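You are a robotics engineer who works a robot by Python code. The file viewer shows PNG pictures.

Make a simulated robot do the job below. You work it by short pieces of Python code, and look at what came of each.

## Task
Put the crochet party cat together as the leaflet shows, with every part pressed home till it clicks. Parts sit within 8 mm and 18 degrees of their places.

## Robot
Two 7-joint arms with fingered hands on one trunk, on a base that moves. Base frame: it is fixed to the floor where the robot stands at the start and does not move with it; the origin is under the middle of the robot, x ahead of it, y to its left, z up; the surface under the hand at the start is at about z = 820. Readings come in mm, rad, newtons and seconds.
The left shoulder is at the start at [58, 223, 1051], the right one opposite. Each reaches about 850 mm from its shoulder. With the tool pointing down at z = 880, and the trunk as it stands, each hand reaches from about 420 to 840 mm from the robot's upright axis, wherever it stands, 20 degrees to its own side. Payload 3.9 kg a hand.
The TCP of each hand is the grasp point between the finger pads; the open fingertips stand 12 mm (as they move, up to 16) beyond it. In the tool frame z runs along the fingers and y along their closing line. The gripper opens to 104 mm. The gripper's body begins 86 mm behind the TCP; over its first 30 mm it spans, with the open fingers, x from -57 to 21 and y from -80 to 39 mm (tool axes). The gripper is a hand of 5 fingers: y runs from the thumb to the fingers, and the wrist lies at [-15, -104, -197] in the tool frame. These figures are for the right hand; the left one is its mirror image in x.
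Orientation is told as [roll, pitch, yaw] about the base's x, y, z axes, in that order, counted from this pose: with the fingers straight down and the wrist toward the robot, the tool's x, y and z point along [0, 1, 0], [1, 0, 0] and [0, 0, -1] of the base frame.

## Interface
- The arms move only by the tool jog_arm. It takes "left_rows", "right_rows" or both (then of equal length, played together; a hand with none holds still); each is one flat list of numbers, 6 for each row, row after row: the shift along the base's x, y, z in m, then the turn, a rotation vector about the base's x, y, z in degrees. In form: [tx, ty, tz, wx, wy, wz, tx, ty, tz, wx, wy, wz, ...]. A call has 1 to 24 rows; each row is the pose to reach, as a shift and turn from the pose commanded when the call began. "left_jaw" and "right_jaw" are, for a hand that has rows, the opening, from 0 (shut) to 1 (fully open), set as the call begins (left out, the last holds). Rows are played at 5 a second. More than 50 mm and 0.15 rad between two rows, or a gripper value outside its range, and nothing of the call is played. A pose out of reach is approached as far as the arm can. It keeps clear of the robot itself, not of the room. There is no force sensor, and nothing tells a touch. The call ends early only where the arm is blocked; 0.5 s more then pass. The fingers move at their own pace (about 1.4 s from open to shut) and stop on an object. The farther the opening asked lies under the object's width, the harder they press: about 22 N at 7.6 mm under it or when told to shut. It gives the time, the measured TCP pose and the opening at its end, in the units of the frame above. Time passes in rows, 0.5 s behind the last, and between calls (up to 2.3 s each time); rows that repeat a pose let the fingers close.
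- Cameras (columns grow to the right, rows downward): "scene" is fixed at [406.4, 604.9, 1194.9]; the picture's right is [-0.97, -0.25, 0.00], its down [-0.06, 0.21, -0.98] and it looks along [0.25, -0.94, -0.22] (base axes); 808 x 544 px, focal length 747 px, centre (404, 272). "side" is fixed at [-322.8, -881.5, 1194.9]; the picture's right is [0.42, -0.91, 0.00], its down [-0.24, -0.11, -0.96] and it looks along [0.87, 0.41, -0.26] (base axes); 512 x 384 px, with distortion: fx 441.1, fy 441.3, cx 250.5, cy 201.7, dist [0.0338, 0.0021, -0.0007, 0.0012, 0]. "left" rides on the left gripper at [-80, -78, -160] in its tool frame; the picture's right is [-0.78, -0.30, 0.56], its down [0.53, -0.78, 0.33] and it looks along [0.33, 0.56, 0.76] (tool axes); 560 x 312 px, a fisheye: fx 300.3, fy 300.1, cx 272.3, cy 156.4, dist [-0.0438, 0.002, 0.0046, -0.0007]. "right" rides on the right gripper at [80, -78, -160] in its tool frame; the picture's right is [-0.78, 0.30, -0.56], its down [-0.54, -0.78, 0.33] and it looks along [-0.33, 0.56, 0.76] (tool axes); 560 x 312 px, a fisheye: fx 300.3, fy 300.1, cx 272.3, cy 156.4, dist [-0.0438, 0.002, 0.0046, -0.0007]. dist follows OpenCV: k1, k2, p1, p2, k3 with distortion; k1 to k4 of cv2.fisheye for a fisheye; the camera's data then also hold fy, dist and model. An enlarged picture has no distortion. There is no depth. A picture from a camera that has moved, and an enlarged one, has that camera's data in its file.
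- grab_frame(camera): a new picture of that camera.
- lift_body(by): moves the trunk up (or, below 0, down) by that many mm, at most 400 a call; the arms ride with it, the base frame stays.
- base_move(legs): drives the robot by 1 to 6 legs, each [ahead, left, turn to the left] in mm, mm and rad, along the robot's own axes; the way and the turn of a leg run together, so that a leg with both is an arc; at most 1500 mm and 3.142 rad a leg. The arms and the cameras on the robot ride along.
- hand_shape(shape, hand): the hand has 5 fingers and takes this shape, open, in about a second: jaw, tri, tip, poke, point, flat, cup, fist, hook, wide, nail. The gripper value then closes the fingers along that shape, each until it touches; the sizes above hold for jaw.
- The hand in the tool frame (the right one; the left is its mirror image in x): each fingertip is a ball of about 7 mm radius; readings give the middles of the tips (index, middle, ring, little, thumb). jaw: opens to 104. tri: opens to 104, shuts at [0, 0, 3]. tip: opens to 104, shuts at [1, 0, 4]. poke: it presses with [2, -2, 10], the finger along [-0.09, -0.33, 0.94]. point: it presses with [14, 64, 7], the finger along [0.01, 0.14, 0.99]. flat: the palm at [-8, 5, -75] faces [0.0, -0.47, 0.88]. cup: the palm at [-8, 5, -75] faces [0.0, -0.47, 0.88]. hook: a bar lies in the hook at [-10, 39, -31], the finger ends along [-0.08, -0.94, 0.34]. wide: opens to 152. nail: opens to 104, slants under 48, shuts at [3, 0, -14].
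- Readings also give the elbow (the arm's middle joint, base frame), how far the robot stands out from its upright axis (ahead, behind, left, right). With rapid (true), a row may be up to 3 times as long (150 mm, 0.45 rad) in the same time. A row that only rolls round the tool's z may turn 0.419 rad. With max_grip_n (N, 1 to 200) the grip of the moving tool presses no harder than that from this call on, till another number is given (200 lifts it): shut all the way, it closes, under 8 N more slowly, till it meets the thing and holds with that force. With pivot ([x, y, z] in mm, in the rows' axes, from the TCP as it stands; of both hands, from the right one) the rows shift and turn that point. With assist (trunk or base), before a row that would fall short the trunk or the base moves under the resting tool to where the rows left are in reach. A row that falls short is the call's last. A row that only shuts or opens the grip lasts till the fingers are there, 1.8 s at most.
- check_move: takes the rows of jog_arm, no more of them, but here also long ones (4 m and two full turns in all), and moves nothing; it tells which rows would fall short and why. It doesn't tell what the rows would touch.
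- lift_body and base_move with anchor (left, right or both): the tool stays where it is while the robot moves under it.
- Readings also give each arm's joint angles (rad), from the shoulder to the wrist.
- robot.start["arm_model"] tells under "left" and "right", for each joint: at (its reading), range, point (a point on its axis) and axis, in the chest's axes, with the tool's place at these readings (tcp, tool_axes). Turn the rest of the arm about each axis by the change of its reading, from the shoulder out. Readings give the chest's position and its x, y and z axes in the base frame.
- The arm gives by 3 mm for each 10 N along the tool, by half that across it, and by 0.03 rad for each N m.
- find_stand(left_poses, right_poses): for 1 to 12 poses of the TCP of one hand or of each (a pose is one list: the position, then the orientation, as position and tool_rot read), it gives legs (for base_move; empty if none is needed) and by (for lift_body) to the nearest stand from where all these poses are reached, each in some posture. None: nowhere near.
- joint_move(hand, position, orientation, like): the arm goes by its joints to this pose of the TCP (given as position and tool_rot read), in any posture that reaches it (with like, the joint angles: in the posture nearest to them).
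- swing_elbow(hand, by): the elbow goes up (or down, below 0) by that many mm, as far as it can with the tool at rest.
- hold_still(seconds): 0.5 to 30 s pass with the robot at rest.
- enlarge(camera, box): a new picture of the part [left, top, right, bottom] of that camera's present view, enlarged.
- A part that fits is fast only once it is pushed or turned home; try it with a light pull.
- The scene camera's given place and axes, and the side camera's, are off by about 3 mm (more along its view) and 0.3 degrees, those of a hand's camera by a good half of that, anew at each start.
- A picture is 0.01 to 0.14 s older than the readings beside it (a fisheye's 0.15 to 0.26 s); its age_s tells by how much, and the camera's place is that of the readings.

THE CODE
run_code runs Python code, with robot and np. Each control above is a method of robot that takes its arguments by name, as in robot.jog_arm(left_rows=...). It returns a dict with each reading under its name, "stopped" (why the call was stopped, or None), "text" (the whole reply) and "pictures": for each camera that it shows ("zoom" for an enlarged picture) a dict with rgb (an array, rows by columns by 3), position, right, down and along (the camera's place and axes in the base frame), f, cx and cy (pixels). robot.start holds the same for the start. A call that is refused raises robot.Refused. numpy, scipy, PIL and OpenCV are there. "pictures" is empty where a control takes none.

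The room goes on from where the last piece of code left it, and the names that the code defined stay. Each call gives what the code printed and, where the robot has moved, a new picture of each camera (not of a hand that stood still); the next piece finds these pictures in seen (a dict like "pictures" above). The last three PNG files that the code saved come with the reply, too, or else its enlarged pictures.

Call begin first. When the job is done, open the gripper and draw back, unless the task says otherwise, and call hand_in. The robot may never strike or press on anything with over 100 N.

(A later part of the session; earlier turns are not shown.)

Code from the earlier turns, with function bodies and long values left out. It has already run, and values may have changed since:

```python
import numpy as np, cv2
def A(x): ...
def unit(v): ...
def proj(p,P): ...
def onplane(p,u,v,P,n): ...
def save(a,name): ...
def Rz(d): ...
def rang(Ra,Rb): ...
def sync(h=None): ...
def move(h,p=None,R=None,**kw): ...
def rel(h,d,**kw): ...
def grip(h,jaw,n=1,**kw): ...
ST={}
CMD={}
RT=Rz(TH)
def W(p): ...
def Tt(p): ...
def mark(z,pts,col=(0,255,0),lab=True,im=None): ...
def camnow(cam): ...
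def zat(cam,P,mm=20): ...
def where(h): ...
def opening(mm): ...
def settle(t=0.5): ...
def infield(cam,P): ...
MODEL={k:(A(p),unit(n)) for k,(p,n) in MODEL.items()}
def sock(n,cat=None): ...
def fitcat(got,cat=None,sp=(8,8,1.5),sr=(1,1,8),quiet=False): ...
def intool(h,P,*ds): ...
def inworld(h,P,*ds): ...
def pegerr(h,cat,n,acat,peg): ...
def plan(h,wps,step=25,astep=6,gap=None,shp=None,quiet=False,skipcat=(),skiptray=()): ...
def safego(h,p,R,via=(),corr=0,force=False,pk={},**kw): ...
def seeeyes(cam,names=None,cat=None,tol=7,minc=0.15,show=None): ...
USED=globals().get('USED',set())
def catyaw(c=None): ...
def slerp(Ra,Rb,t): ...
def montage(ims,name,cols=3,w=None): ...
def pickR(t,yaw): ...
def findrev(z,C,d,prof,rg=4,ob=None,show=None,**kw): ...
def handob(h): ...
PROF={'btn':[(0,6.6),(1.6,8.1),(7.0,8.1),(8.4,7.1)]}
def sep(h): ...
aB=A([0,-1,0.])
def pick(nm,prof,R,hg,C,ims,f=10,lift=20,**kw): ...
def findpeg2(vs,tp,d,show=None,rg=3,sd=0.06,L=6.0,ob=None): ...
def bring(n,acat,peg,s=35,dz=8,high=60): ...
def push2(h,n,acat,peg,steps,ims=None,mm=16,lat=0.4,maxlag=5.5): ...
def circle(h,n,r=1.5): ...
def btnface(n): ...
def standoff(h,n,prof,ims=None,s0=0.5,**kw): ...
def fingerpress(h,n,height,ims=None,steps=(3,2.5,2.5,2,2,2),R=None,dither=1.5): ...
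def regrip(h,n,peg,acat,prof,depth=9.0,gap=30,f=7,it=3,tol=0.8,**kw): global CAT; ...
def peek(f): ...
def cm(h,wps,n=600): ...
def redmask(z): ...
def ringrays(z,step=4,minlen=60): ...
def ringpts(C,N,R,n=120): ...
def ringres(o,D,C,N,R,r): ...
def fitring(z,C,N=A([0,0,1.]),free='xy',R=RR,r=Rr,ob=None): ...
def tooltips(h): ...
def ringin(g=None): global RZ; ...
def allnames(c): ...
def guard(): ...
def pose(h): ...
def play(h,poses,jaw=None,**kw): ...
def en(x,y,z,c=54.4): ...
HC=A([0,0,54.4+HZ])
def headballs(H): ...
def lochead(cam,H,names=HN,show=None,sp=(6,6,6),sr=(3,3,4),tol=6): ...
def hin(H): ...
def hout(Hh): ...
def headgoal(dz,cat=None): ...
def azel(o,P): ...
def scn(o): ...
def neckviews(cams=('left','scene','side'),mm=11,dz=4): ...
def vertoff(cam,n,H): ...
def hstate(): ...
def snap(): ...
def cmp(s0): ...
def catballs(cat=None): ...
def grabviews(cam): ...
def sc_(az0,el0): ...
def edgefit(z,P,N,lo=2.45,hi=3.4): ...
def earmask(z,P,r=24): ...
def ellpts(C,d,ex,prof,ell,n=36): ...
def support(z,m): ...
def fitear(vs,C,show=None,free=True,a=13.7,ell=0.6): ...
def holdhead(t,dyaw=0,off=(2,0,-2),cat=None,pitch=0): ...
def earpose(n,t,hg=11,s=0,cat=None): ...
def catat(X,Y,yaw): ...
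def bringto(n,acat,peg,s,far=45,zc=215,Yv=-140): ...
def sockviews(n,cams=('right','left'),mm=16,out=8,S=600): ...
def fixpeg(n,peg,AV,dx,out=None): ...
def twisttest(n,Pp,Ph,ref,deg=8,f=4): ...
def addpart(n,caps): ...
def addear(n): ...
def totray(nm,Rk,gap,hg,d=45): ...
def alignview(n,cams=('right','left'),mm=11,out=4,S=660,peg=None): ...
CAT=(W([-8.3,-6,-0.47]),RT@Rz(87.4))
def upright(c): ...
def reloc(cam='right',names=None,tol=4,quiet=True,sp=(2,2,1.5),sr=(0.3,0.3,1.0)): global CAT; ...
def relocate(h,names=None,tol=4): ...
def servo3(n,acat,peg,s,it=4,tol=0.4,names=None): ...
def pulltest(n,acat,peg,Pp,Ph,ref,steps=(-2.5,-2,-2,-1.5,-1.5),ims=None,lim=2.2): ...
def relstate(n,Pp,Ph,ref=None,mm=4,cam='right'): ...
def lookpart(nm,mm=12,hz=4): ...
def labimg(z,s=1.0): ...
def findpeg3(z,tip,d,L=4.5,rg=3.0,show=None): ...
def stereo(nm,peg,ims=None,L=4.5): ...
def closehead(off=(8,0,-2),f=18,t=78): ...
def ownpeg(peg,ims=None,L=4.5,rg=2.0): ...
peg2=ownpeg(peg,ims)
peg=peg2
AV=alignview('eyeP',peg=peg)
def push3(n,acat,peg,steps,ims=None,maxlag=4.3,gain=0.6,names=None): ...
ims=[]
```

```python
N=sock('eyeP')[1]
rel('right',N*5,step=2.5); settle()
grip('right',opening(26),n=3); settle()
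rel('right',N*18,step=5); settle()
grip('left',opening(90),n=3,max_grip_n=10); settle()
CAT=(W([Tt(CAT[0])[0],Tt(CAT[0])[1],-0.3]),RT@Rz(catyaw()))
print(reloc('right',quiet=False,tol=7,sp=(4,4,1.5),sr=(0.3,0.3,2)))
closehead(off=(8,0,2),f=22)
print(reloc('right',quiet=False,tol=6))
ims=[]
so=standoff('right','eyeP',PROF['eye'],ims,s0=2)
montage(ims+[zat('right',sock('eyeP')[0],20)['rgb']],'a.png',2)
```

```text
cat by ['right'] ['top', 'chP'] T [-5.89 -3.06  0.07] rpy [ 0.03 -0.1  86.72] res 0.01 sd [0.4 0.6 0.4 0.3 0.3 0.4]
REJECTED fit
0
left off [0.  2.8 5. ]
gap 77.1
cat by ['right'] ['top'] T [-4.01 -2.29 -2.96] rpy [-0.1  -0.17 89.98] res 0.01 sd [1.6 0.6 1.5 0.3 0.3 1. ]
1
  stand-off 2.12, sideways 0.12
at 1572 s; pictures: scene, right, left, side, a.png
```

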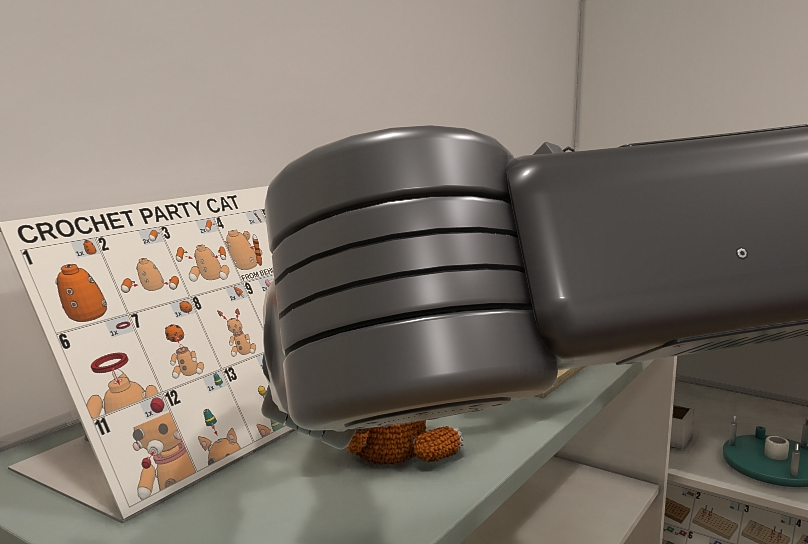

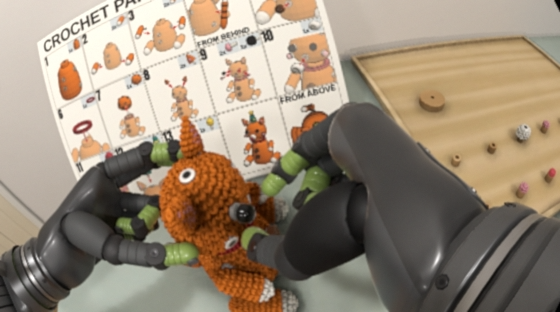

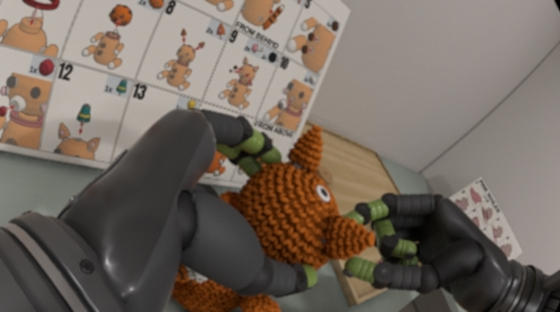

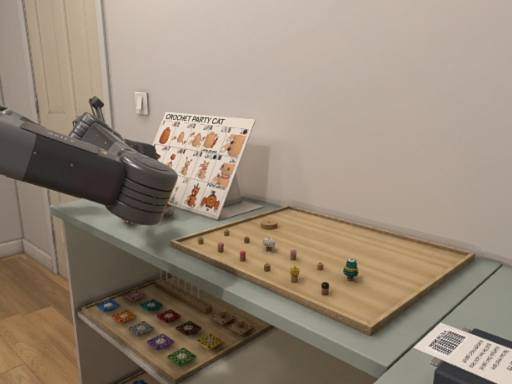

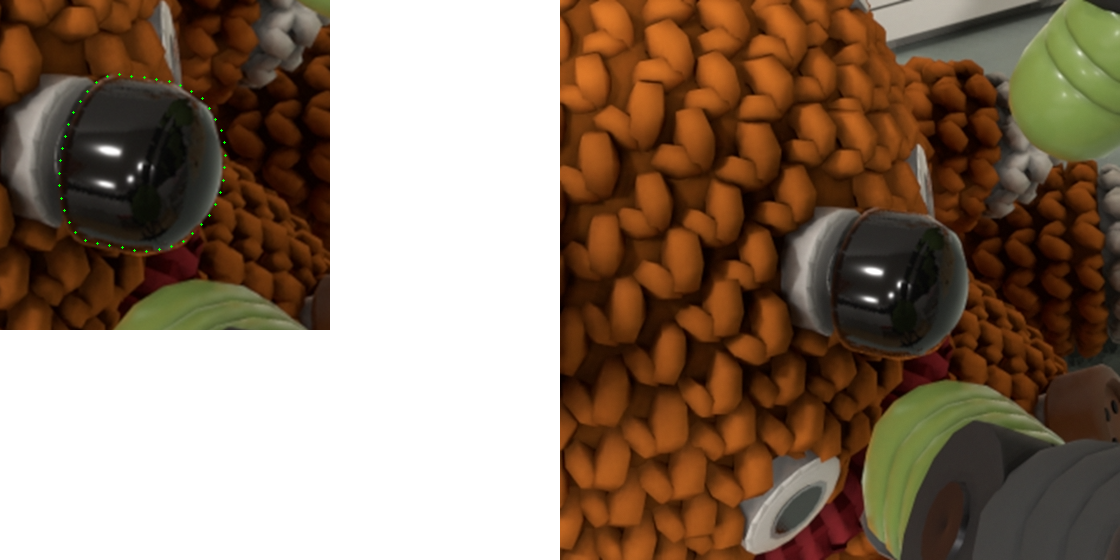

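```python
def finddisc2(z,P,N,tol=4):
    o=A(z['position']); v=unit(P-o); sc=z['f']/np.linalg.norm(P-o); uv0=proj(z,P)
    e1=unit(np.cross(N,v)); e2=np.cross(N,e1); t=np.linspace(0,2*np.pi,36,endpoint=False)
    U=np.cos(t)[:,None]*e1+np.sin(t)[:,None]*e2
    rgb=cv2.GaussianBlur(z['rgb'].astype(np.float32),(0,0),max(0.7,sc*0.05))
    Lg=np.log(rgb@A([0.3,0.3,0.4]).astype(np.float32)+12).astype(np.float32)
    sat=((rgb.max(2)-rgb.min(2))/(rgb.max(2)+8)).astype(np.float32); grey=np.clip((0.5-sat)/0.25,0,1).astype(np.float32)
    def smp(I,r,sh):
        Q=proj(z,P+r*U)[None]+sh[:,None]; return cv2.remap(I,Q[...,0].astype(np.float32),Q[...,1].astype(np.float32),cv2.INTER_LINEAR,borderMode=cv2.BORDER_REPLICATE)
    def score(sh):
        a,b,c=smp(Lg,2.65,sh),smp(Lg,3.25,sh),smp(Lg,4.2,sh)
        g=smp(grey,4.3,sh)*smp(grey,3.25,sh)
        e=np.sqrt(np.minimum(abs(b-a),0.7)+1e-4)*g
        white=np.clip((c-np.minimum(a,b))/0.1,0,1).mean(1)
        return e.mean(1)*(0.3+0.7*white)*(0.5+0.5*smp(grey,5.3,sh).mean(1))
    g_=np.arange(-tol,tol+.01,0.15)*sc; sh=np.stack(np.meshgrid(g_,g_),-1).reshape(-1,2); s_=score(sh); b=sh[s_.argmax()]
    g_=np.arange(-.45,.451,0.03)*sc; sh=b+np.stack(np.meshgrid(g_,g_),-1).reshape(-1,2); s_=score(sh)
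    w=np.clip(s_-0.9*s_.max(),0,None); b=(sh*w[:,None]).sum(0)/w.sum()
    return uv0+b,float(s_.max())
FEAT={}
def seeeyes2(cam,names=None,cat=None,tol=4,minc=0.2,show=None,thr=0.27,verbose=False):
    cat=cat or CAT; o=A(camnow(cam)['position']); out=[]
    for n in (names or [k for k in MODEL if k not in USED]):
        P,N=sock(n,cat)
        if unit(o-P)@N<minc or not infield(cam,P): continue
        try: z=zat(cam,P,12)
        except Exception: continue
        uv,s_=finddisc2(z,P,N,tol)
        if verbose: print(n,round(s_,2),end='; ')
        if show is not None:
            im=mark(z,[uv],lab=False); u,v=np.clip(uv.round().astype(int),100,min(im.shape[:2])-100); show.append(im[v-100:v+100,u-100:u+100])
        if s_>thr: out.append((n,z,uv))
    return out
_seeeyes=seeeyes
def seeeyes(cam,names=None,cat=None,tol=4,minc=0.2,show=None): return seeeyes2(cam,names,cat,tol,minc,show)
CAT=(W([-5.9,-3.1,0]),RT@Rz(86.7))
ims=[]; g=seeeyes2('right',tol=6,minc=0.1,show=ims,verbose=True)
CAT=fitcat(g,cat=CAT,sp=(4,4,1.5),sr=(0.3,0.3,2))
g=seeeyes2('left',tol=6,minc=0.1,show=ims,verbose=True)
montage(ims,'a.png',5)
```

```text
top 0.84; chP 0.51; cat by ['right'] ['top', 'chP'] T [-7.13 -4.29  0.03] rpy [-0.01 -0.   87.07] res 0.00 sd [0.4 0.6 0.4 0.3 0.3 0.4]
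top 0.68;
at 1572 s; pictures: a.png
```

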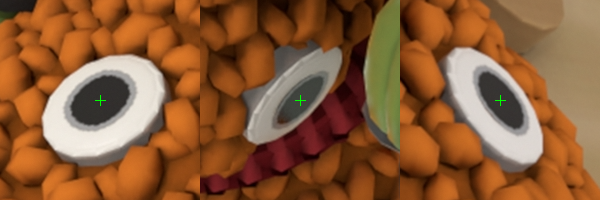

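```python
ims=[]
fingerpress('right','eyeP',12.7,ims,steps=(3,2.5,2.5,2.5,2.5,2,2,2),dither=1.2)
settle(); print(reloc('right',quiet=False,tol=6))
so=standoff('right','eyeP',PROF['eye'],ims,s0=1)
montage(ims+[zat('right',sock('eyeP')[0],20)['rgb']],'a.png',3)
```

```text
press 3.0 lag -2.0 other 0.1
  press 2.5 lag -0.7 other 1.7
  press 2.5 lag 0.8 other 1.6
  press 2.5 lag 0.7 other 2.0
  press 2.5 lag 0.9 other 4.4
  press 2.0 lag 3.4 other 4.9
  press 2.0 lag 3.0 other 4.8
  press 2.0 lag 5.4 other 5.5
cat by ['right'] ['top', 'chP'] T [-6.41 -3.8   0.21] rpy [ 0.02 -0.01 86.84] res 0.01 sd [0.4 0.5 0.3 0.3 0.3 0.3]
2
  stand-off -0.31, sideways -0.04
at 1591 s; pictures: scene, right, side, a.png
```

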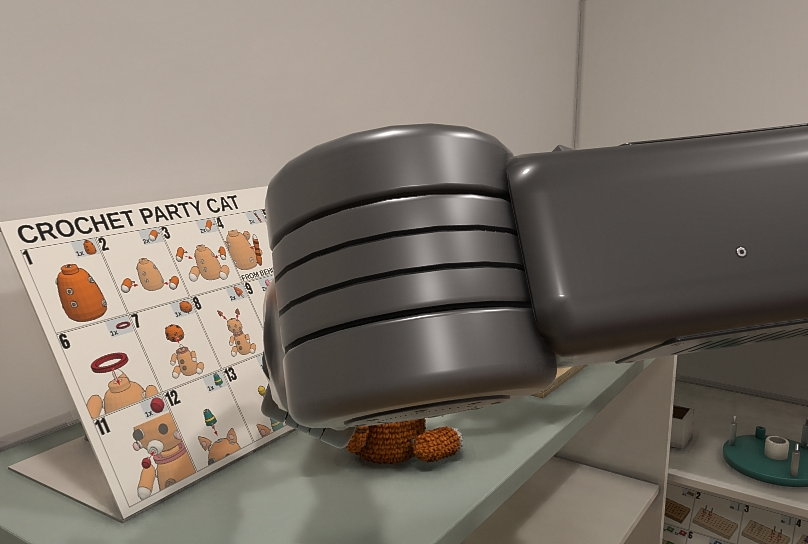

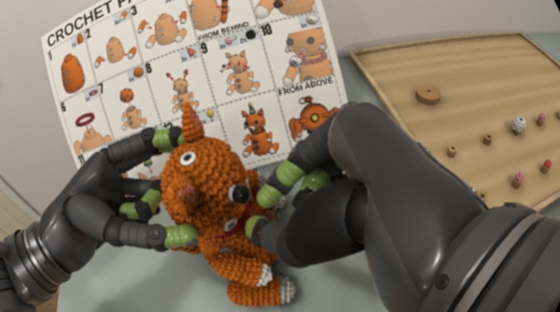

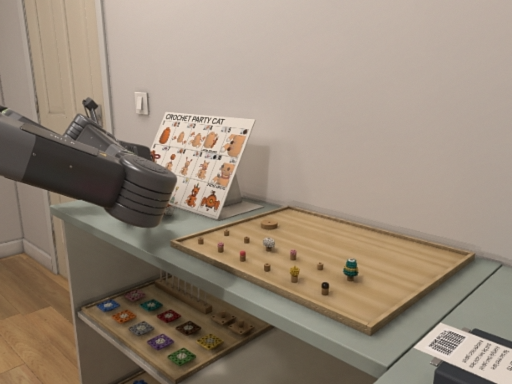

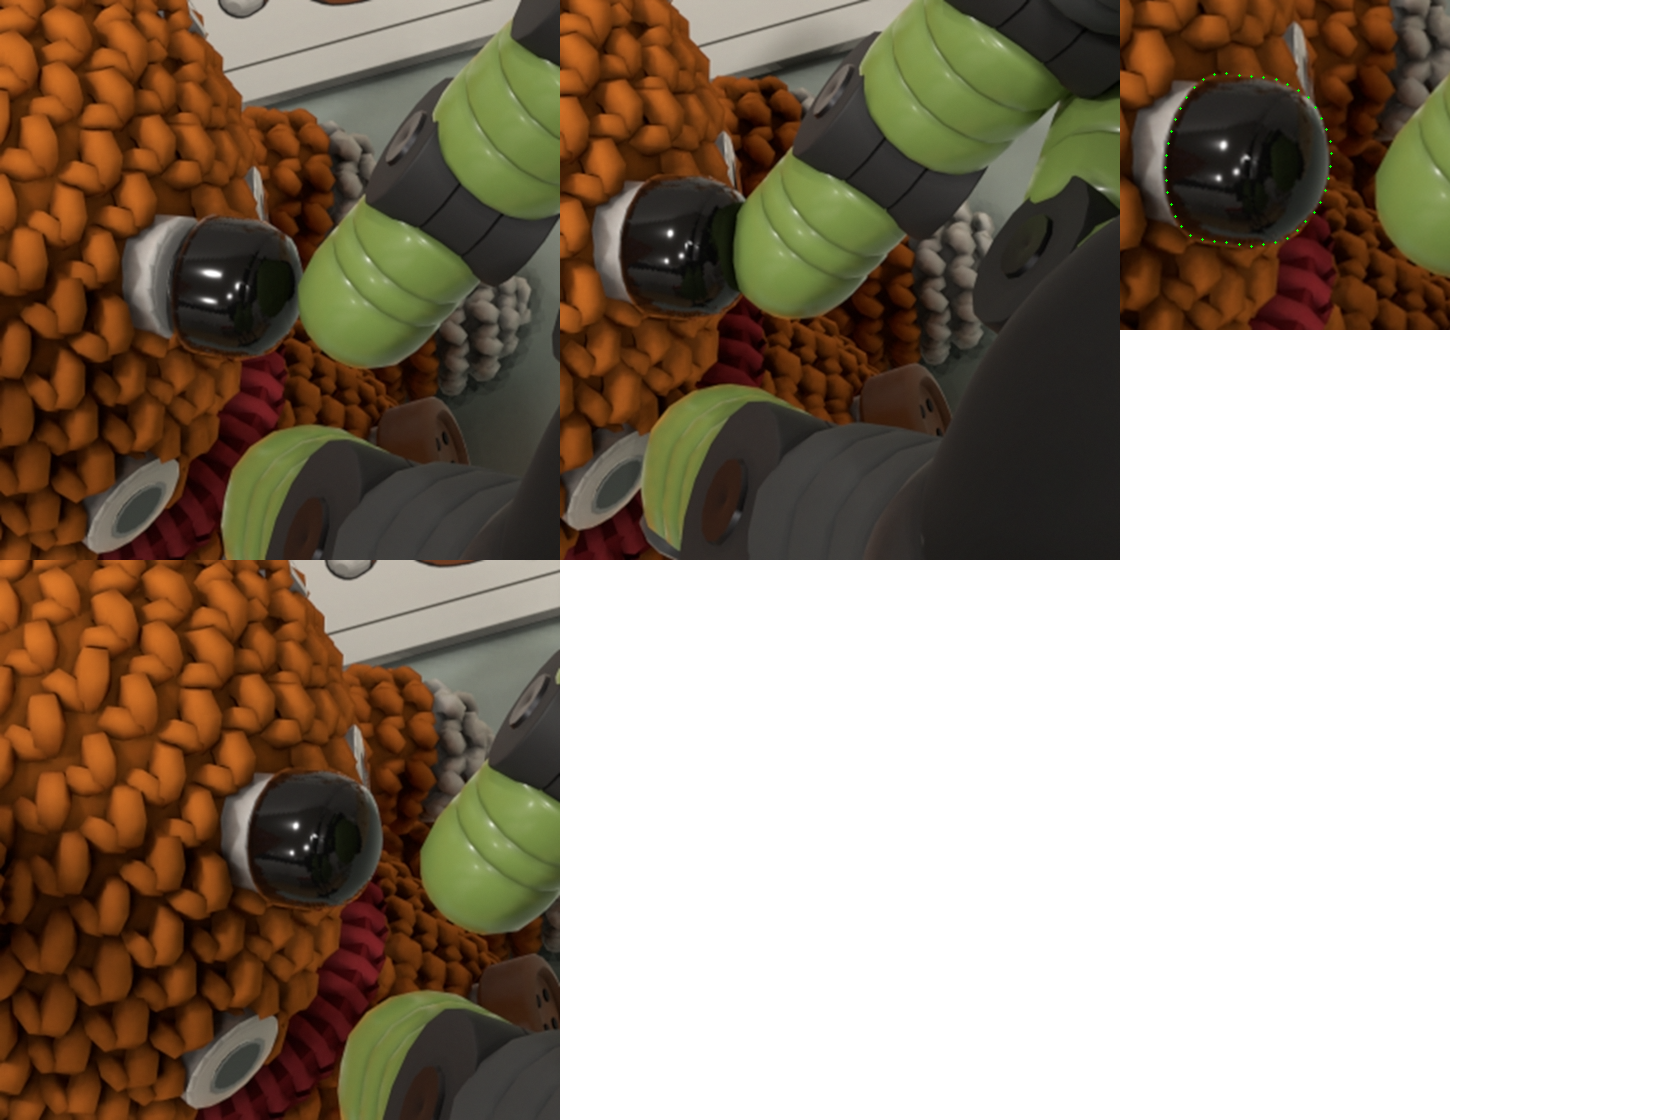

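```python
def stand(n,prof,ims=None,s0=0.0):
    reloc('right'); P,N=sock(n); z=zat('right',P+N*4,14)
    uv,gr=findrev(z,P+N*s0,N,prof,rg=3,ob=handob('right'),show=ims)
    Q=onplane(z,uv[0],uv[1],P,unit(P-A(z['position']))); v=unit(P-A(z['position'])); Np=N-v*(N@v)
    o=(Q-P)@Np/(Np@Np); print('   stand-off %.2f side %.2f'%(o,(Q-P)@unit(np.cross(N,v)))); return o
def retest(n,acat,peg,prof,depth=6.3,f=8,ims=None,steps=(-1.5,-1.5,-1.5,-1.5,-1.5)):
    grip('right',opening(26),n=2,max_grip_n=f)
    servo3(n,acat,peg,6,it=2,tol=0.7)
    servo3(n,acat,peg,-depth+2.5,it=1,tol=0.7)
    push3(n,acat,peg,[2.0])
    o0=stand(n,prof)
    grip('right',0,n=4,max_grip_n=f); settle(); print('sep',sep('right'))
    o0=stand(n,prof,ims); N=sock(n)[1]; sync('right'); l0=(pose('left')[0]-CMD['left'][0])@N; hc0=CAT[0]+CAT[1]@HC
    for s_ in steps:
        rel('right',-N*s_,step=1.5); settle(); o=stand(n,prof)
        print('pull %.1f lag %.1f sep %.1f head moved %.1f'%(s_,(pose('right')[0]-CMD['right'][0])@N,sep('right'),(CAT[0]+CAT[1]@HC-hc0)@N),end=''); pegerr('right',CAT,n,acat,peg)
        if o-o0>1.2 or sep('right')<17: break
    stand(n,prof,ims)
    return o-o0
ims=[]
d_=retest('eyeP',aB,peg,PROF['eye'],ims=ims)
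montage(ims+[zat('right',sock('eyeP')[0],20)['rgb']],'a.png',3)
```

```text
tip: out 11.13, across -12.25 -1.27; tilt 1.2 roll 0.0
  tip: out 5.91, across 0.38 0.36; tilt 0.1 roll -0.1
  tip: out 5.91, across 0.38 0.37; tilt 0.1 roll -0.1
  tip: out -4.33, across 0.28 -0.93; tilt 0.1 roll 0.1
step 2.0 lag -0.2 sep 39.9 eyes 1 cat [-6.9 -4.9 -0. ] 86.6  tip: out -5.72, across 1.16 -1.33; tilt 0.2 roll 0.0
   stand-off -0.64 side 0.44
sep 19.9
   stand-off -0.35 side -0.53
   stand-off -0.22 side -0.44
pull -1.5 lag 0.4 sep 19.9 head moved 1.2  tip: out -3.87, across -1.06 -0.54; tilt 0.3 roll 0.0
   stand-off -0.41 side 0.05
pull -1.5 lag 0.5 sep 21.2 head moved 1.1  tip: out -2.08, across -0.50 -0.12; tilt 0.3 roll -0.1
   stand-off -0.43 side 0.09
pull -1.5 lag 1.9 sep 13.2 head moved 1.7  tip: out 0.14, across -0.15 0.07; tilt 0.4 roll -0.1
   stand-off -0.81 side 0.22
at 1603 s; pictures: scene, right, side, a.png
```

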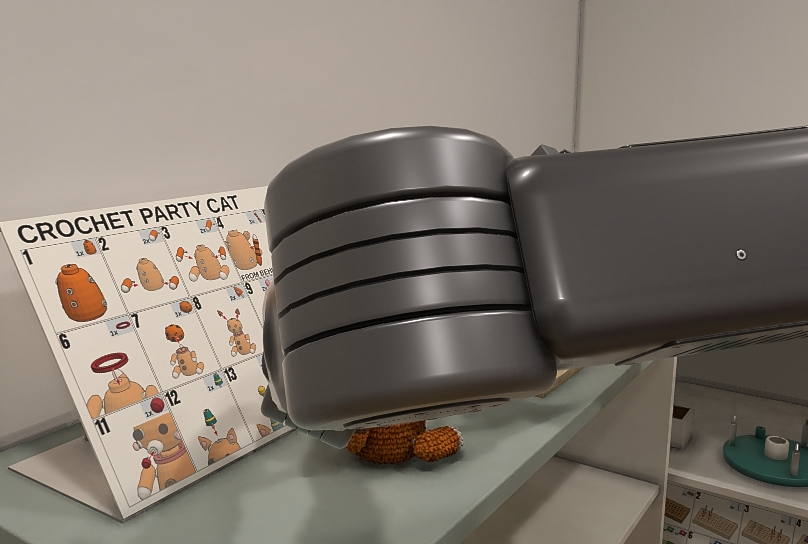

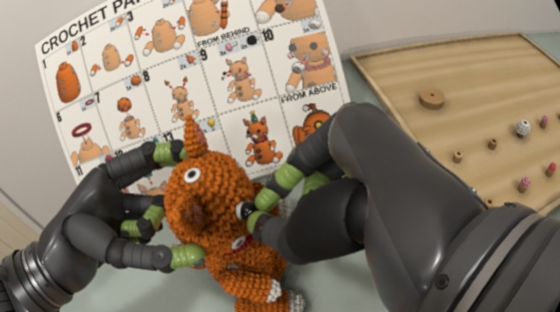

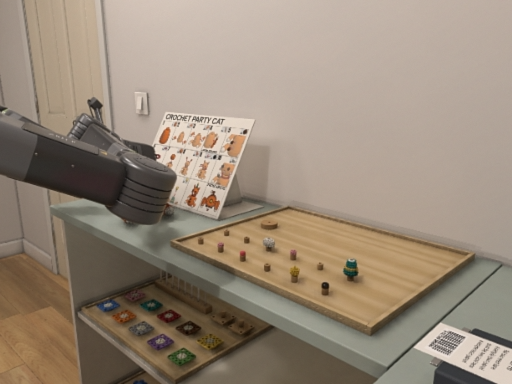

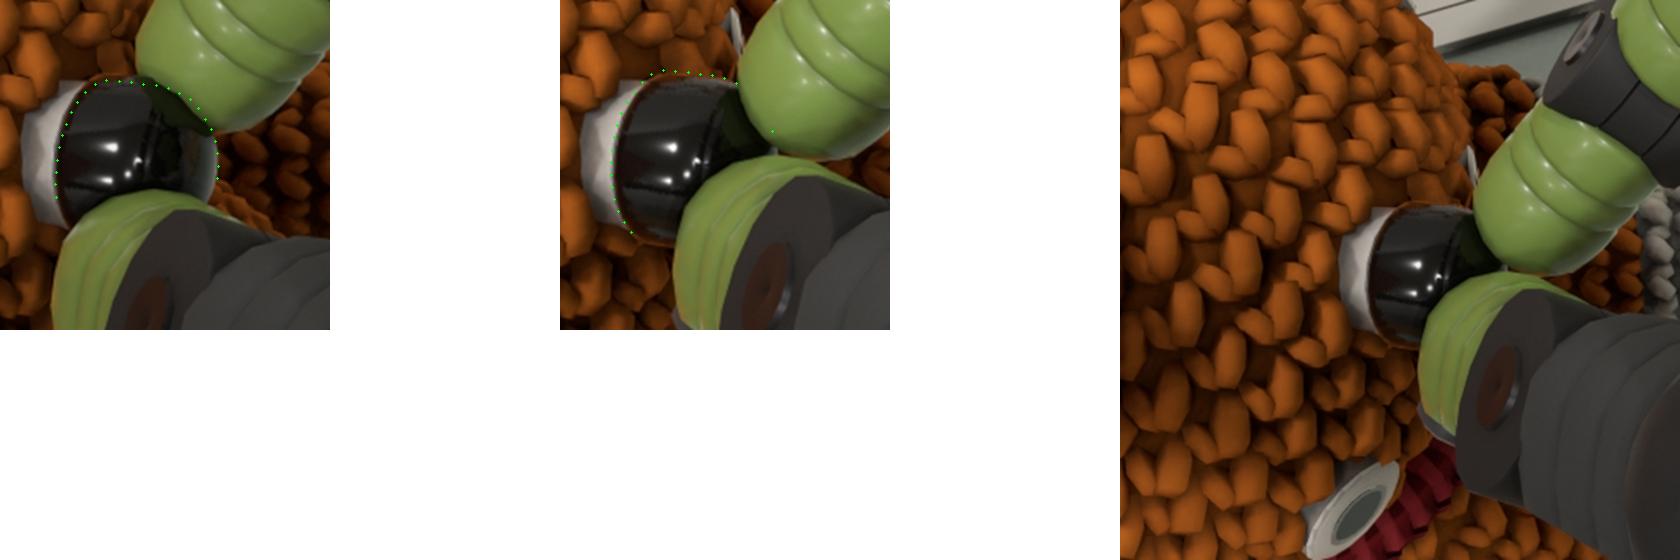

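```python
def retest(n,acat,peg,prof,depth=8.5,f=10,ims=None,steps=(-1.5,-1.5,-1.5,-1.5,-1.5,-1.5),gap=22,pre=True):
    grip('right',opening(gap),n=2,max_grip_n=f)
    if pre: servo3(n,acat,peg,6,it=2,tol=0.7)
    servo3(n,acat,peg,-3,it=2,tol=0.6)
    for k in range(4):
        o=(inworld('right',*peg)[0]-sock(n)[0])@sock(n)[1]
        if o<-depth+0.4: break
        push3(n,acat,peg,[min(2.5,o+depth+0.3)])
        if (pose('right')[0]-CMD['right'][0])@sock(n)[1]>2.2: break
    grip('right',0,n=4,max_grip_n=f); settle(); print('sep',sep('right'))
    o0=stand(n,prof,ims); pegerr('right',CAT,n,acat,peg); N=sock(n)[1]; hc0=CAT[0]+CAT[1]@HC
    if ims is not None: ims.append(cv2.resize(zat('right',sock(n)[0],16)['rgb'],(330,330)))
    zl0=zat('left',sock('top')[0],16); pl0=pose('left')[0]
    for s_ in steps:
        rel('right',-N*s_,step=1.5); settle(); o=stand(n,prof); lag=(pose('right')[0]-CMD['right'][0])@N
        print('pull %.1f lag %.1f sep %.1f head moved %.1f'%(s_,lag,sep('right'),(CAT[0]+CAT[1]@HC-hc0)@N),end=''); pegerr('right',CAT,n,acat,peg)
        if ims is not None: ims.append(cv2.resize(zat('right',sock(n)[0],16)['rgb'],(330,330)))
        if o-o0>1.2 or sep('right')<17 or lag<-2.3: break
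    return o-o0
ims=[]
d_=retest('eyeP',aB,peg,PROF['eye'],ims=ims,pre=False)
montage(ims,'a.png',4)
```

```text
tip: out -1.11, across -0.19 0.24; tilt 0.4 roll -0.1
  tip: out -2.99, across -0.21 -0.17; tilt 0.4 roll -0.1
step 2.5 lag -0.3 sep 37.5 eyes 1 cat [-6.9 -4.4  0.1] 87.0  tip: out -6.31, across 1.51 -1.06; tilt 0.5 roll -0.1
step 2.5 lag 0.5 sep 37.5 eyes 1 cat [-7.5 -3.8 -0.1] 87.0  tip: out -7.80, across 0.77 0.93; tilt 0.5 roll -0.2
step 1.0 lag -1.3 sep 37.5 eyes 1 cat [-5.6 -4.2  0.8] 87.0  tip: out -10.10, across 0.36 0.13; tilt 0.5 roll -0.1
sep 22.1
   stand-off -0.68 side -0.62
  tip: out -6.56, across 1.65 0.43; tilt 1.2 roll -0.3
   stand-off -0.74 side -0.60
pull -1.5 lag -0.5 sep 22.1 head moved 0.6  tip: out -6.39, across 1.40 0.53; tilt 0.9 roll -0.2
   stand-off -0.50 side -0.42
pull -1.5 lag 1.4 sep 22.1 head moved 3.3  tip: out -5.56, across 1.24 0.74; tilt 0.4 roll 0.0
   stand-off -0.51 side -0.64
pull -1.5 lag -1.2 sep 22.1 head moved 2.3  tip: out -5.60, across 1.18 0.54; tilt 0.1 roll 0.1
   stand-off -0.46 side -0.33
pull -1.5 lag -0.7 sep 22.1 head moved 3.9  tip: out -5.23, across 1.03 0.68; tilt 0.7 roll 0.1
   stand-off -0.47 side -0.16
pull -1.5 lag -0.6 sep 22.1 head moved 5.4  tip: out -4.95, across 0.98 0.65; tilt 1.8 roll 0.3
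   stand-off -1.00 side 0.19
pull -1.5 lag 0.8 sep 14.4 head moved 7.0  tip: out -3.35, across 0.28 1.50; tilt 4.3 roll 0.9
at 1618 s; pictures: scene, left, side, a.png
```

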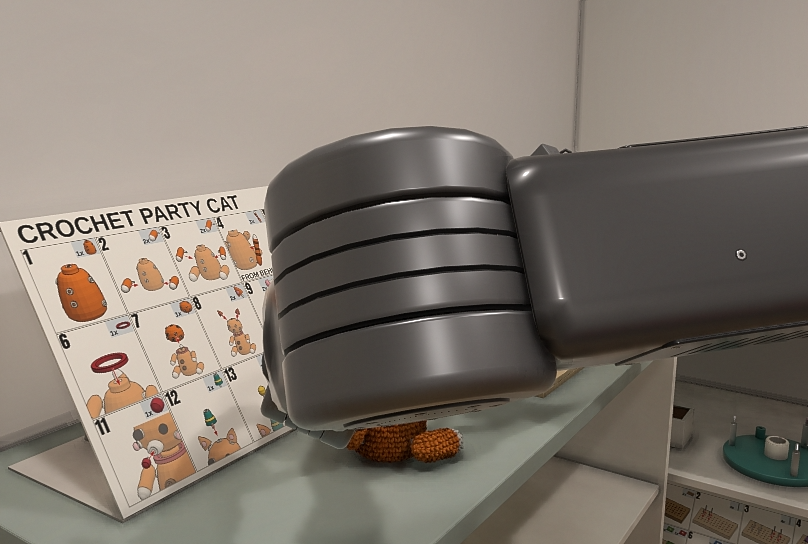

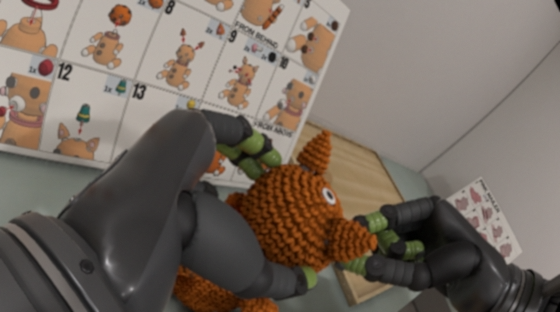

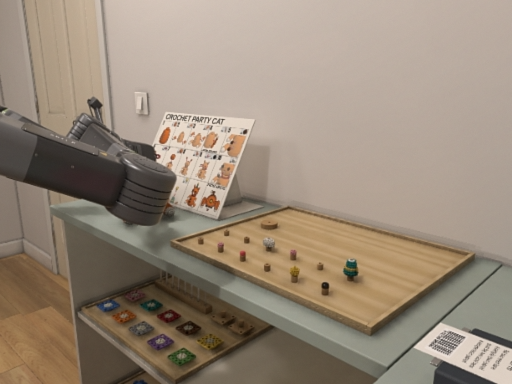

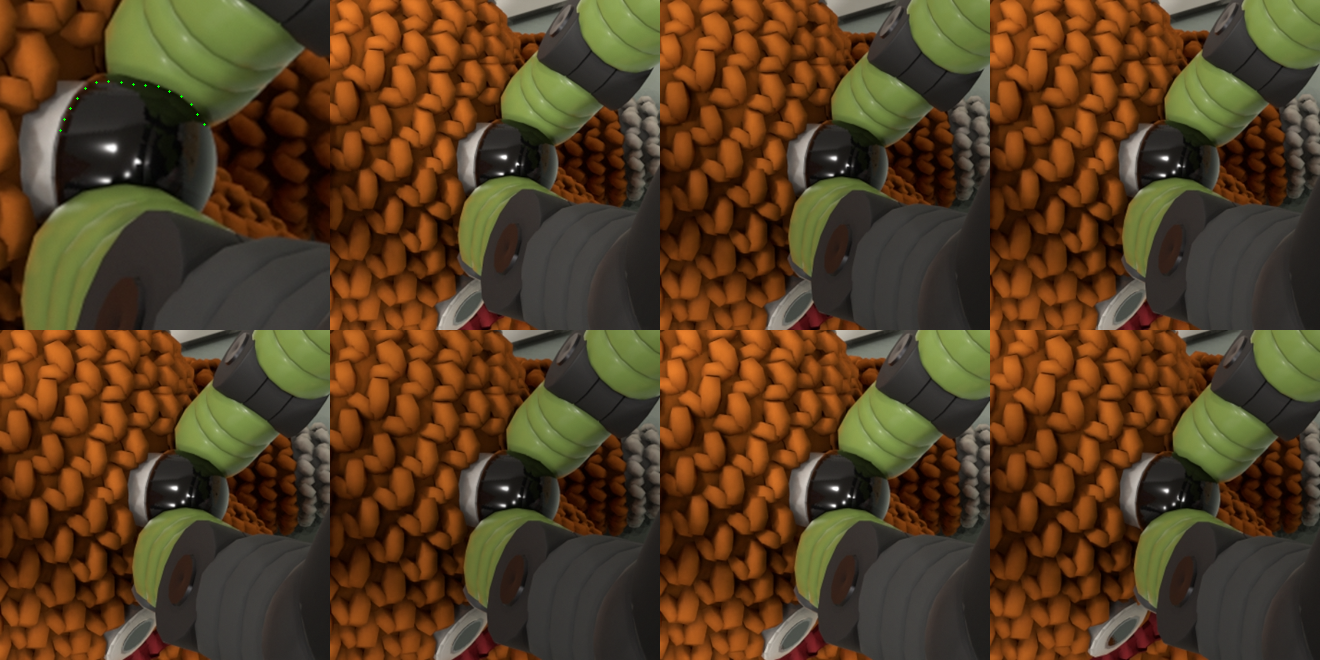

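```python
grip('left',opening(90),n=3,max_grip_n=8); settle()
N=sock('eyeP')[1]
grip('right',opening(26),n=2); rel('right',N*22,step=6); settle()
addpart('eyeP',[(4,4,7,np.zeros(3),np.zeros(3))])
def refind(cam='right',tol=9):
    global CAT
    c=(W([Tt(CAT[0])[0],Tt(CAT[0])[1],-0.2]),RT@Rz(catyaw()))
    hc_=CAT[0]+CAT[1]@HC
    g=seeeyes2(cam,cat=c,tol=tol,minc=0.12,verbose=True)
    CAT=fitcat(g,cat=c,sp=(6,6,1.0),sr=(0.15,0.15,3)); return len(g)
refind(); refind(tol=4)
save(zat('right',sock('eyeP')[0],60)['rgb'],'a.png')
```

```text
top 0.82; muz 0.28; chP 0.65; cat by ['right'] ['top', 'muz', 'chP'] T [-5.17 -5.77 -1.08] rpy [ 0.15 -0.23 77.53] res 0.08 sd [0.3 0.3 0.3 0.1 0.1 0.2]
top 0.83; eyeM 0.27; muz 0.29; chP 0.7; cat by ['right'] ['top', 'eyeM', 'muz', 'chP'] T [-5.21 -5.68 -0.97] rpy [ 0.14 -0.25 77.63] res 0.11 sd [0.3 0.2 0.2 0.1 0.1 0.2]
at 1623 s; pictures: scene, right, left, side, a.png
```

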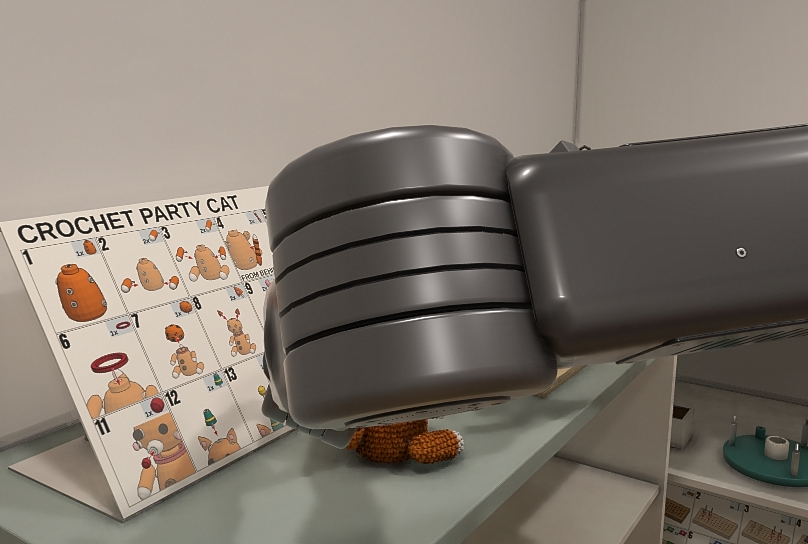

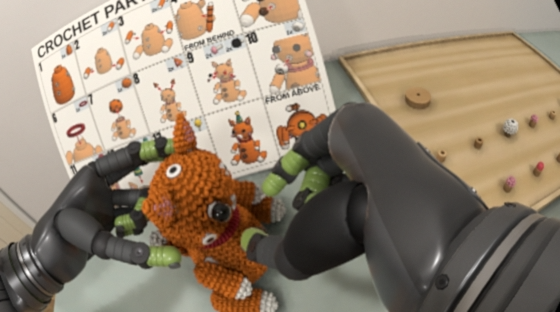

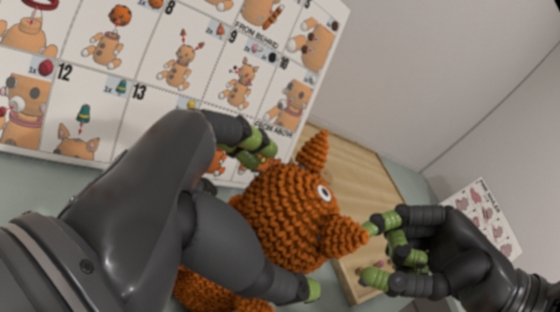

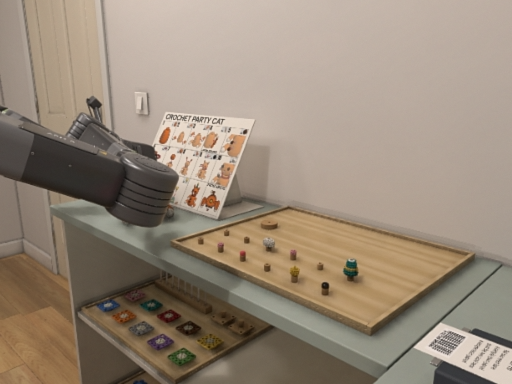

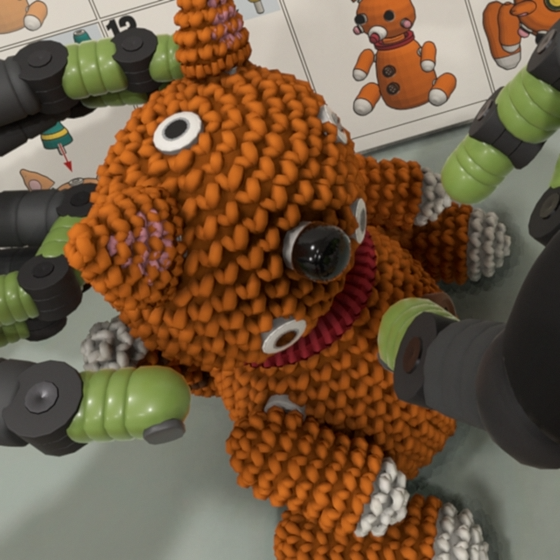

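```python
def sethold(off=(3,0,2),t=78,dyaw=0):
    pL,RL=holdhead(t,dyaw,off=off); pl,Rl=pose('left')
    if np.linalg.norm(pL-pl)<2 and rang(RL,Rl)<2: return
    if ST['left_finger_gap']<90: grip('left',opening(94),n=2)
    plan('left',[(pL,RL)]); sync('left'); move('left',pL,RL,step=4,astep=3); settle()
def closehead(off=(3,0,2),f=22,t=78,dyaw=0):
    g=seeeyes('left',['top'],tol=7,minc=0.2); cL=fitcat(g,cat=CAT,sp=(2,2,1),sr=(0.3,0.3,0.5),quiet=True) if g else CAT
    pL,RL=holdhead(t,dyaw,off=off,cat=cL); e=pL-pose('left')[0]; print('left off',(RT.T@e).round(1))
    if np.linalg.norm(e)>1.5 and np.linalg.norm(e)<16: rel('left',e,step=4)
    grip('left',opening(82),n=2,max_grip_n=5); grip('left',0,n=4,max_grip_n=5); settle(); grip('left',0,n=2,max_grip_n=f); settle()
    print('gap',ST['left_finger_gap'])
sethold()
def leavecat(Rk,Y=-200,z=170):
    pc,Rc=pose('right'); a=Tt(pc)
    safego('right',W([a[0]*0.5,Y,z]),slerp(Rc,Rk,0.6),via=[(pc-Rc[:,2]*25,Rc)],step=30,astep=8)
def fetch(nm,kind,hg,Rk,f=9,gap=32,lift=17,**kw):
    C=totray(nm,Rk,gap,hg,d=32); ims=[]
    part=pick(nm,PROF[kind],Rk,hg,C,ims,f=f,lift=lift,**kw)
    peg=(part[0]+part[1]*9,part[1],part[2]); ims2=[]
    p,R=pose('right'); Pp=p+R@part[0]
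    ims2+=[cv2.resize(zat('right',Pp-[0,0,4],20)['rgb'],(440,440)),zat('side',Pp-[0,0,6],18)['rgb']]
    peg1=stereo(nm,peg,ims2)
    montage(ims2,'a.png',3); return peg,peg1
Rk=pickR(35,0)
leavecat(Rk)
peg0,peg=fetch('eye2','eye',5.0,Rk)
```

```text
left plan: err 0.0 margin 0.59 q6 0.53 {'cat': (4.4, 'f2', 'head')} elbow [-286.  366.  301.]
right plan: err 0.0 margin 0.35 q6 -1.42 {} elbow [-252. -468.  314.]
right plan: err 0.0 margin 0.41 q6 -1.03 {'table': (39.5, 'f0t'), 'tray': (22.6, 'f0t', 'eye2')} elbow [-432. -598.  259.]
right plan: err 0.0 margin 0.96 q6 -0.94 {'table': (10.4, 'f0t'), 'tray': (28.6, 'f0', 'hat')} elbow [-424. -600.  271.]
  part moved [ 2.2  1.2 -0.3] grown -0.21
  part moved [0.7 0.2 0.3] grown -0.16
  off in tool [ 0.5 -0.1 -0.3]
  part moved [ 0.1  0.2 -0.3] grown -0.00
sep 22.7 22.7
slip mm [ 0.07 -0.2 ]
right holder shift [1.5 0.1 0.9] grown -0.01 peg score 8.0
side holder shift [ 0.9 -0.2  1.3] grown -0.06 peg score 8.3
peg tip in tool [ 7.88 -0.77 15.01] was [ 8.64 -1.37 14.53] miss [0.02 0.02]
at 1641 s; pictures: scene, right, left, side, a.png
```

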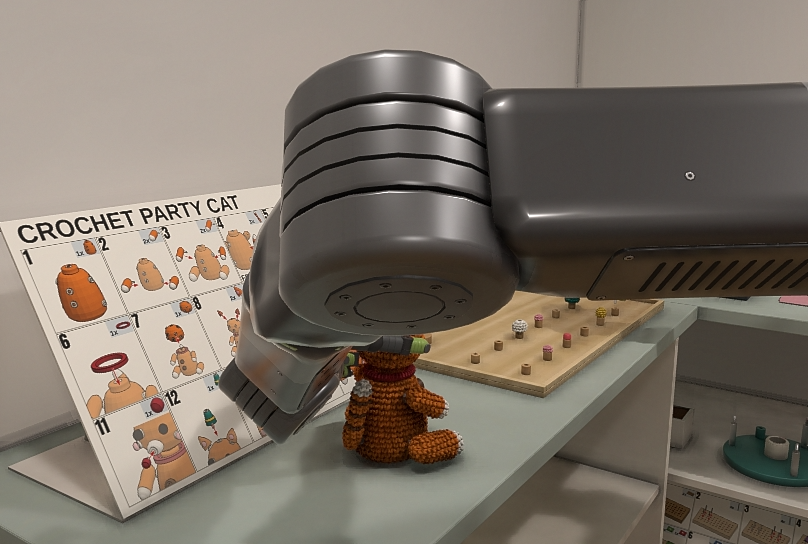

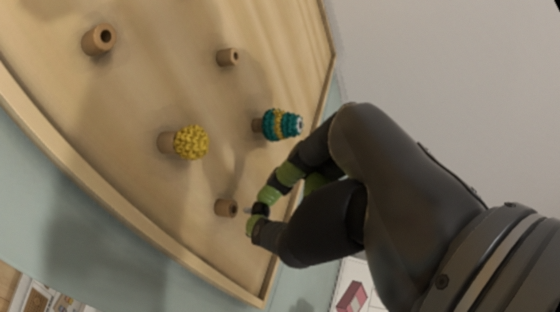

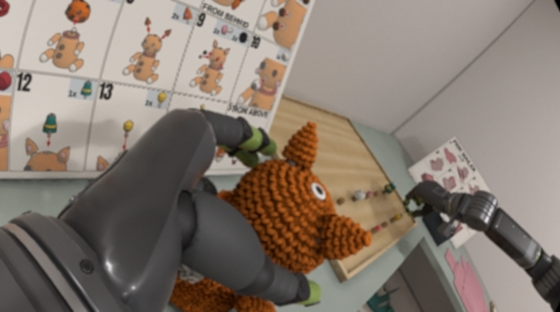

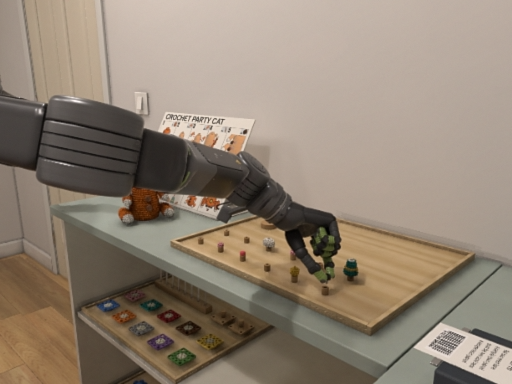

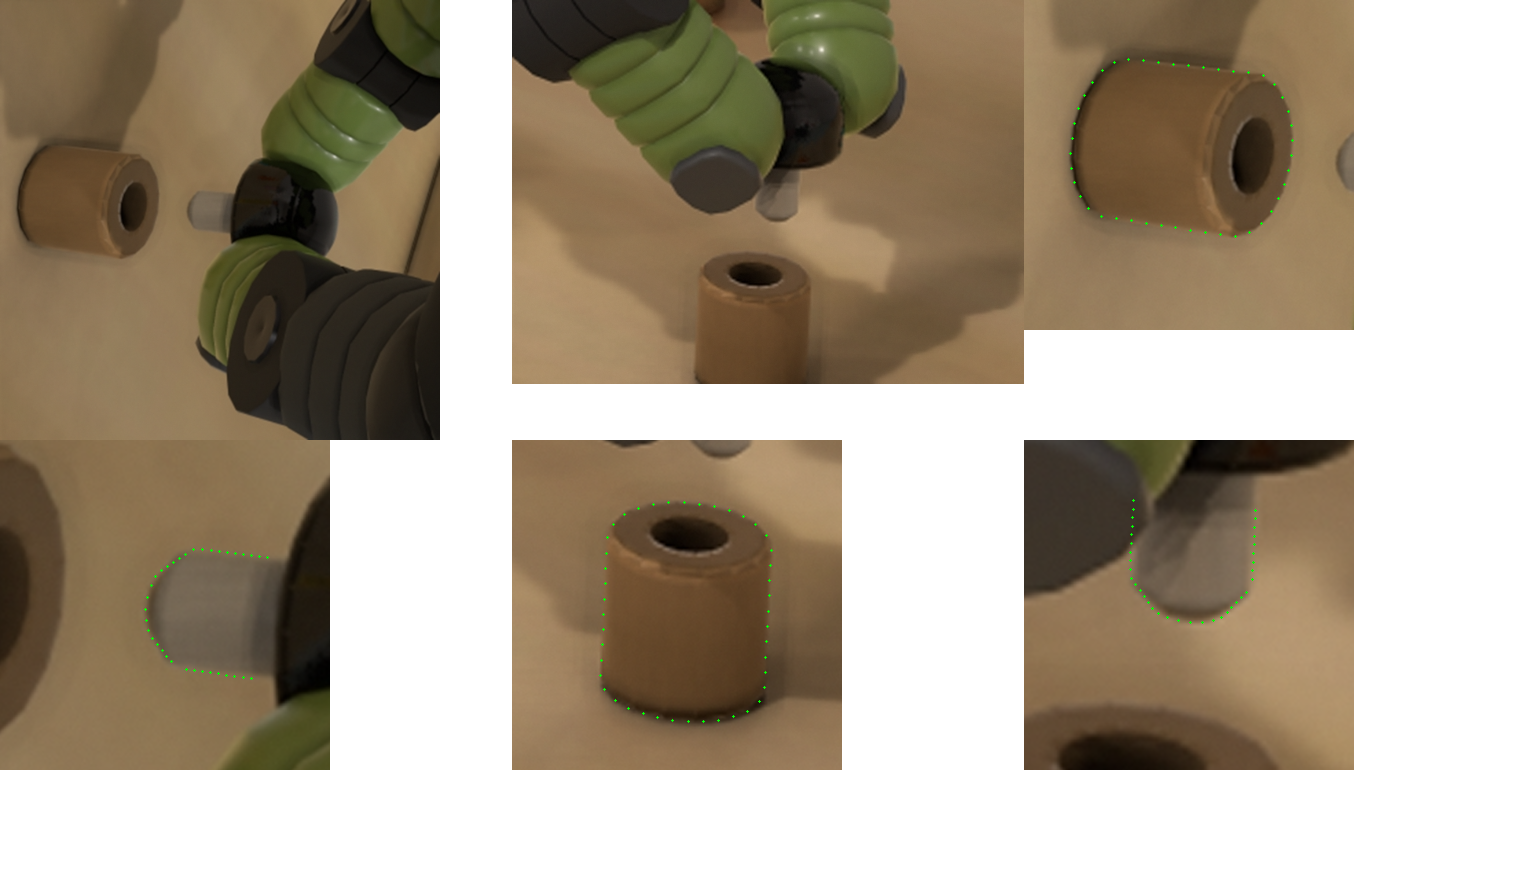

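```python
def lineup(n,acat,peg,off=(3,0,2),zc=150,s=3.5,close=True,L=4.5,dyaw=0):
    bringto(n,acat,peg,15,zc=zc,Yv=-170); where('right')
    if close: closehead(off,dyaw=dyaw)
    print(reloc('right',quiet=False,tol=6,sr=(0.3,0.3,2)))
    ims=[]; peg=ownpeg(peg,ims,L=L)
    servo3(n,acat,peg,s)
    AV=alignview(n,cams=('right',),peg=peg); montage([AV[0][0],cv2.resize(ims[0],(660,660))],'a.png',2); return peg,AV
peg,AV=lineup('eyeM',aB,peg)
```

```text
right plan: err 0.0 margin 0.73 q6 -0.93 {'cat': (22.7, 'f0t', 'head'), 'hand': (38.1, 'f0t', 'f0t')} elbow [-272. -434.  185.]
right T [ 14.4 -67.  147.2] gap 7.8 cmd err [-1.   3.2  1.3] 0.3 elbow [-261. -465.  253.] q [1.319, 0.606, -1.3, 1.518, 1.491, -0.672, 0.915]
left off [ 0.3 -2.5  1.1]
gap 76.1
cat by ['right'] ['top', 'eyeM', 'muz'] T [-5.17 -6.49  1.07] rpy [ 0.14 -0.25 77.2 ] res 0.02 sd [0.4 0.4 0.4 0.3 0.2 0.3]
3
own view: tip moved [0.18 0.03 0.06] score 12.2
  tip: out 11.09, across -0.27 -0.49; tilt 0.6 roll 0.0
  tip: out 3.02, across -1.05 -0.72; tilt 0.6 roll -0.0
  tip: out 3.81, across -0.34 -0.15; tilt 0.6 roll -0.0
right right in cat [-0.42  0.82 -0.39] view off-axis 59 px/mm 30.0
at 1656 s; pictures: scene, right, left, side, a.png
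```

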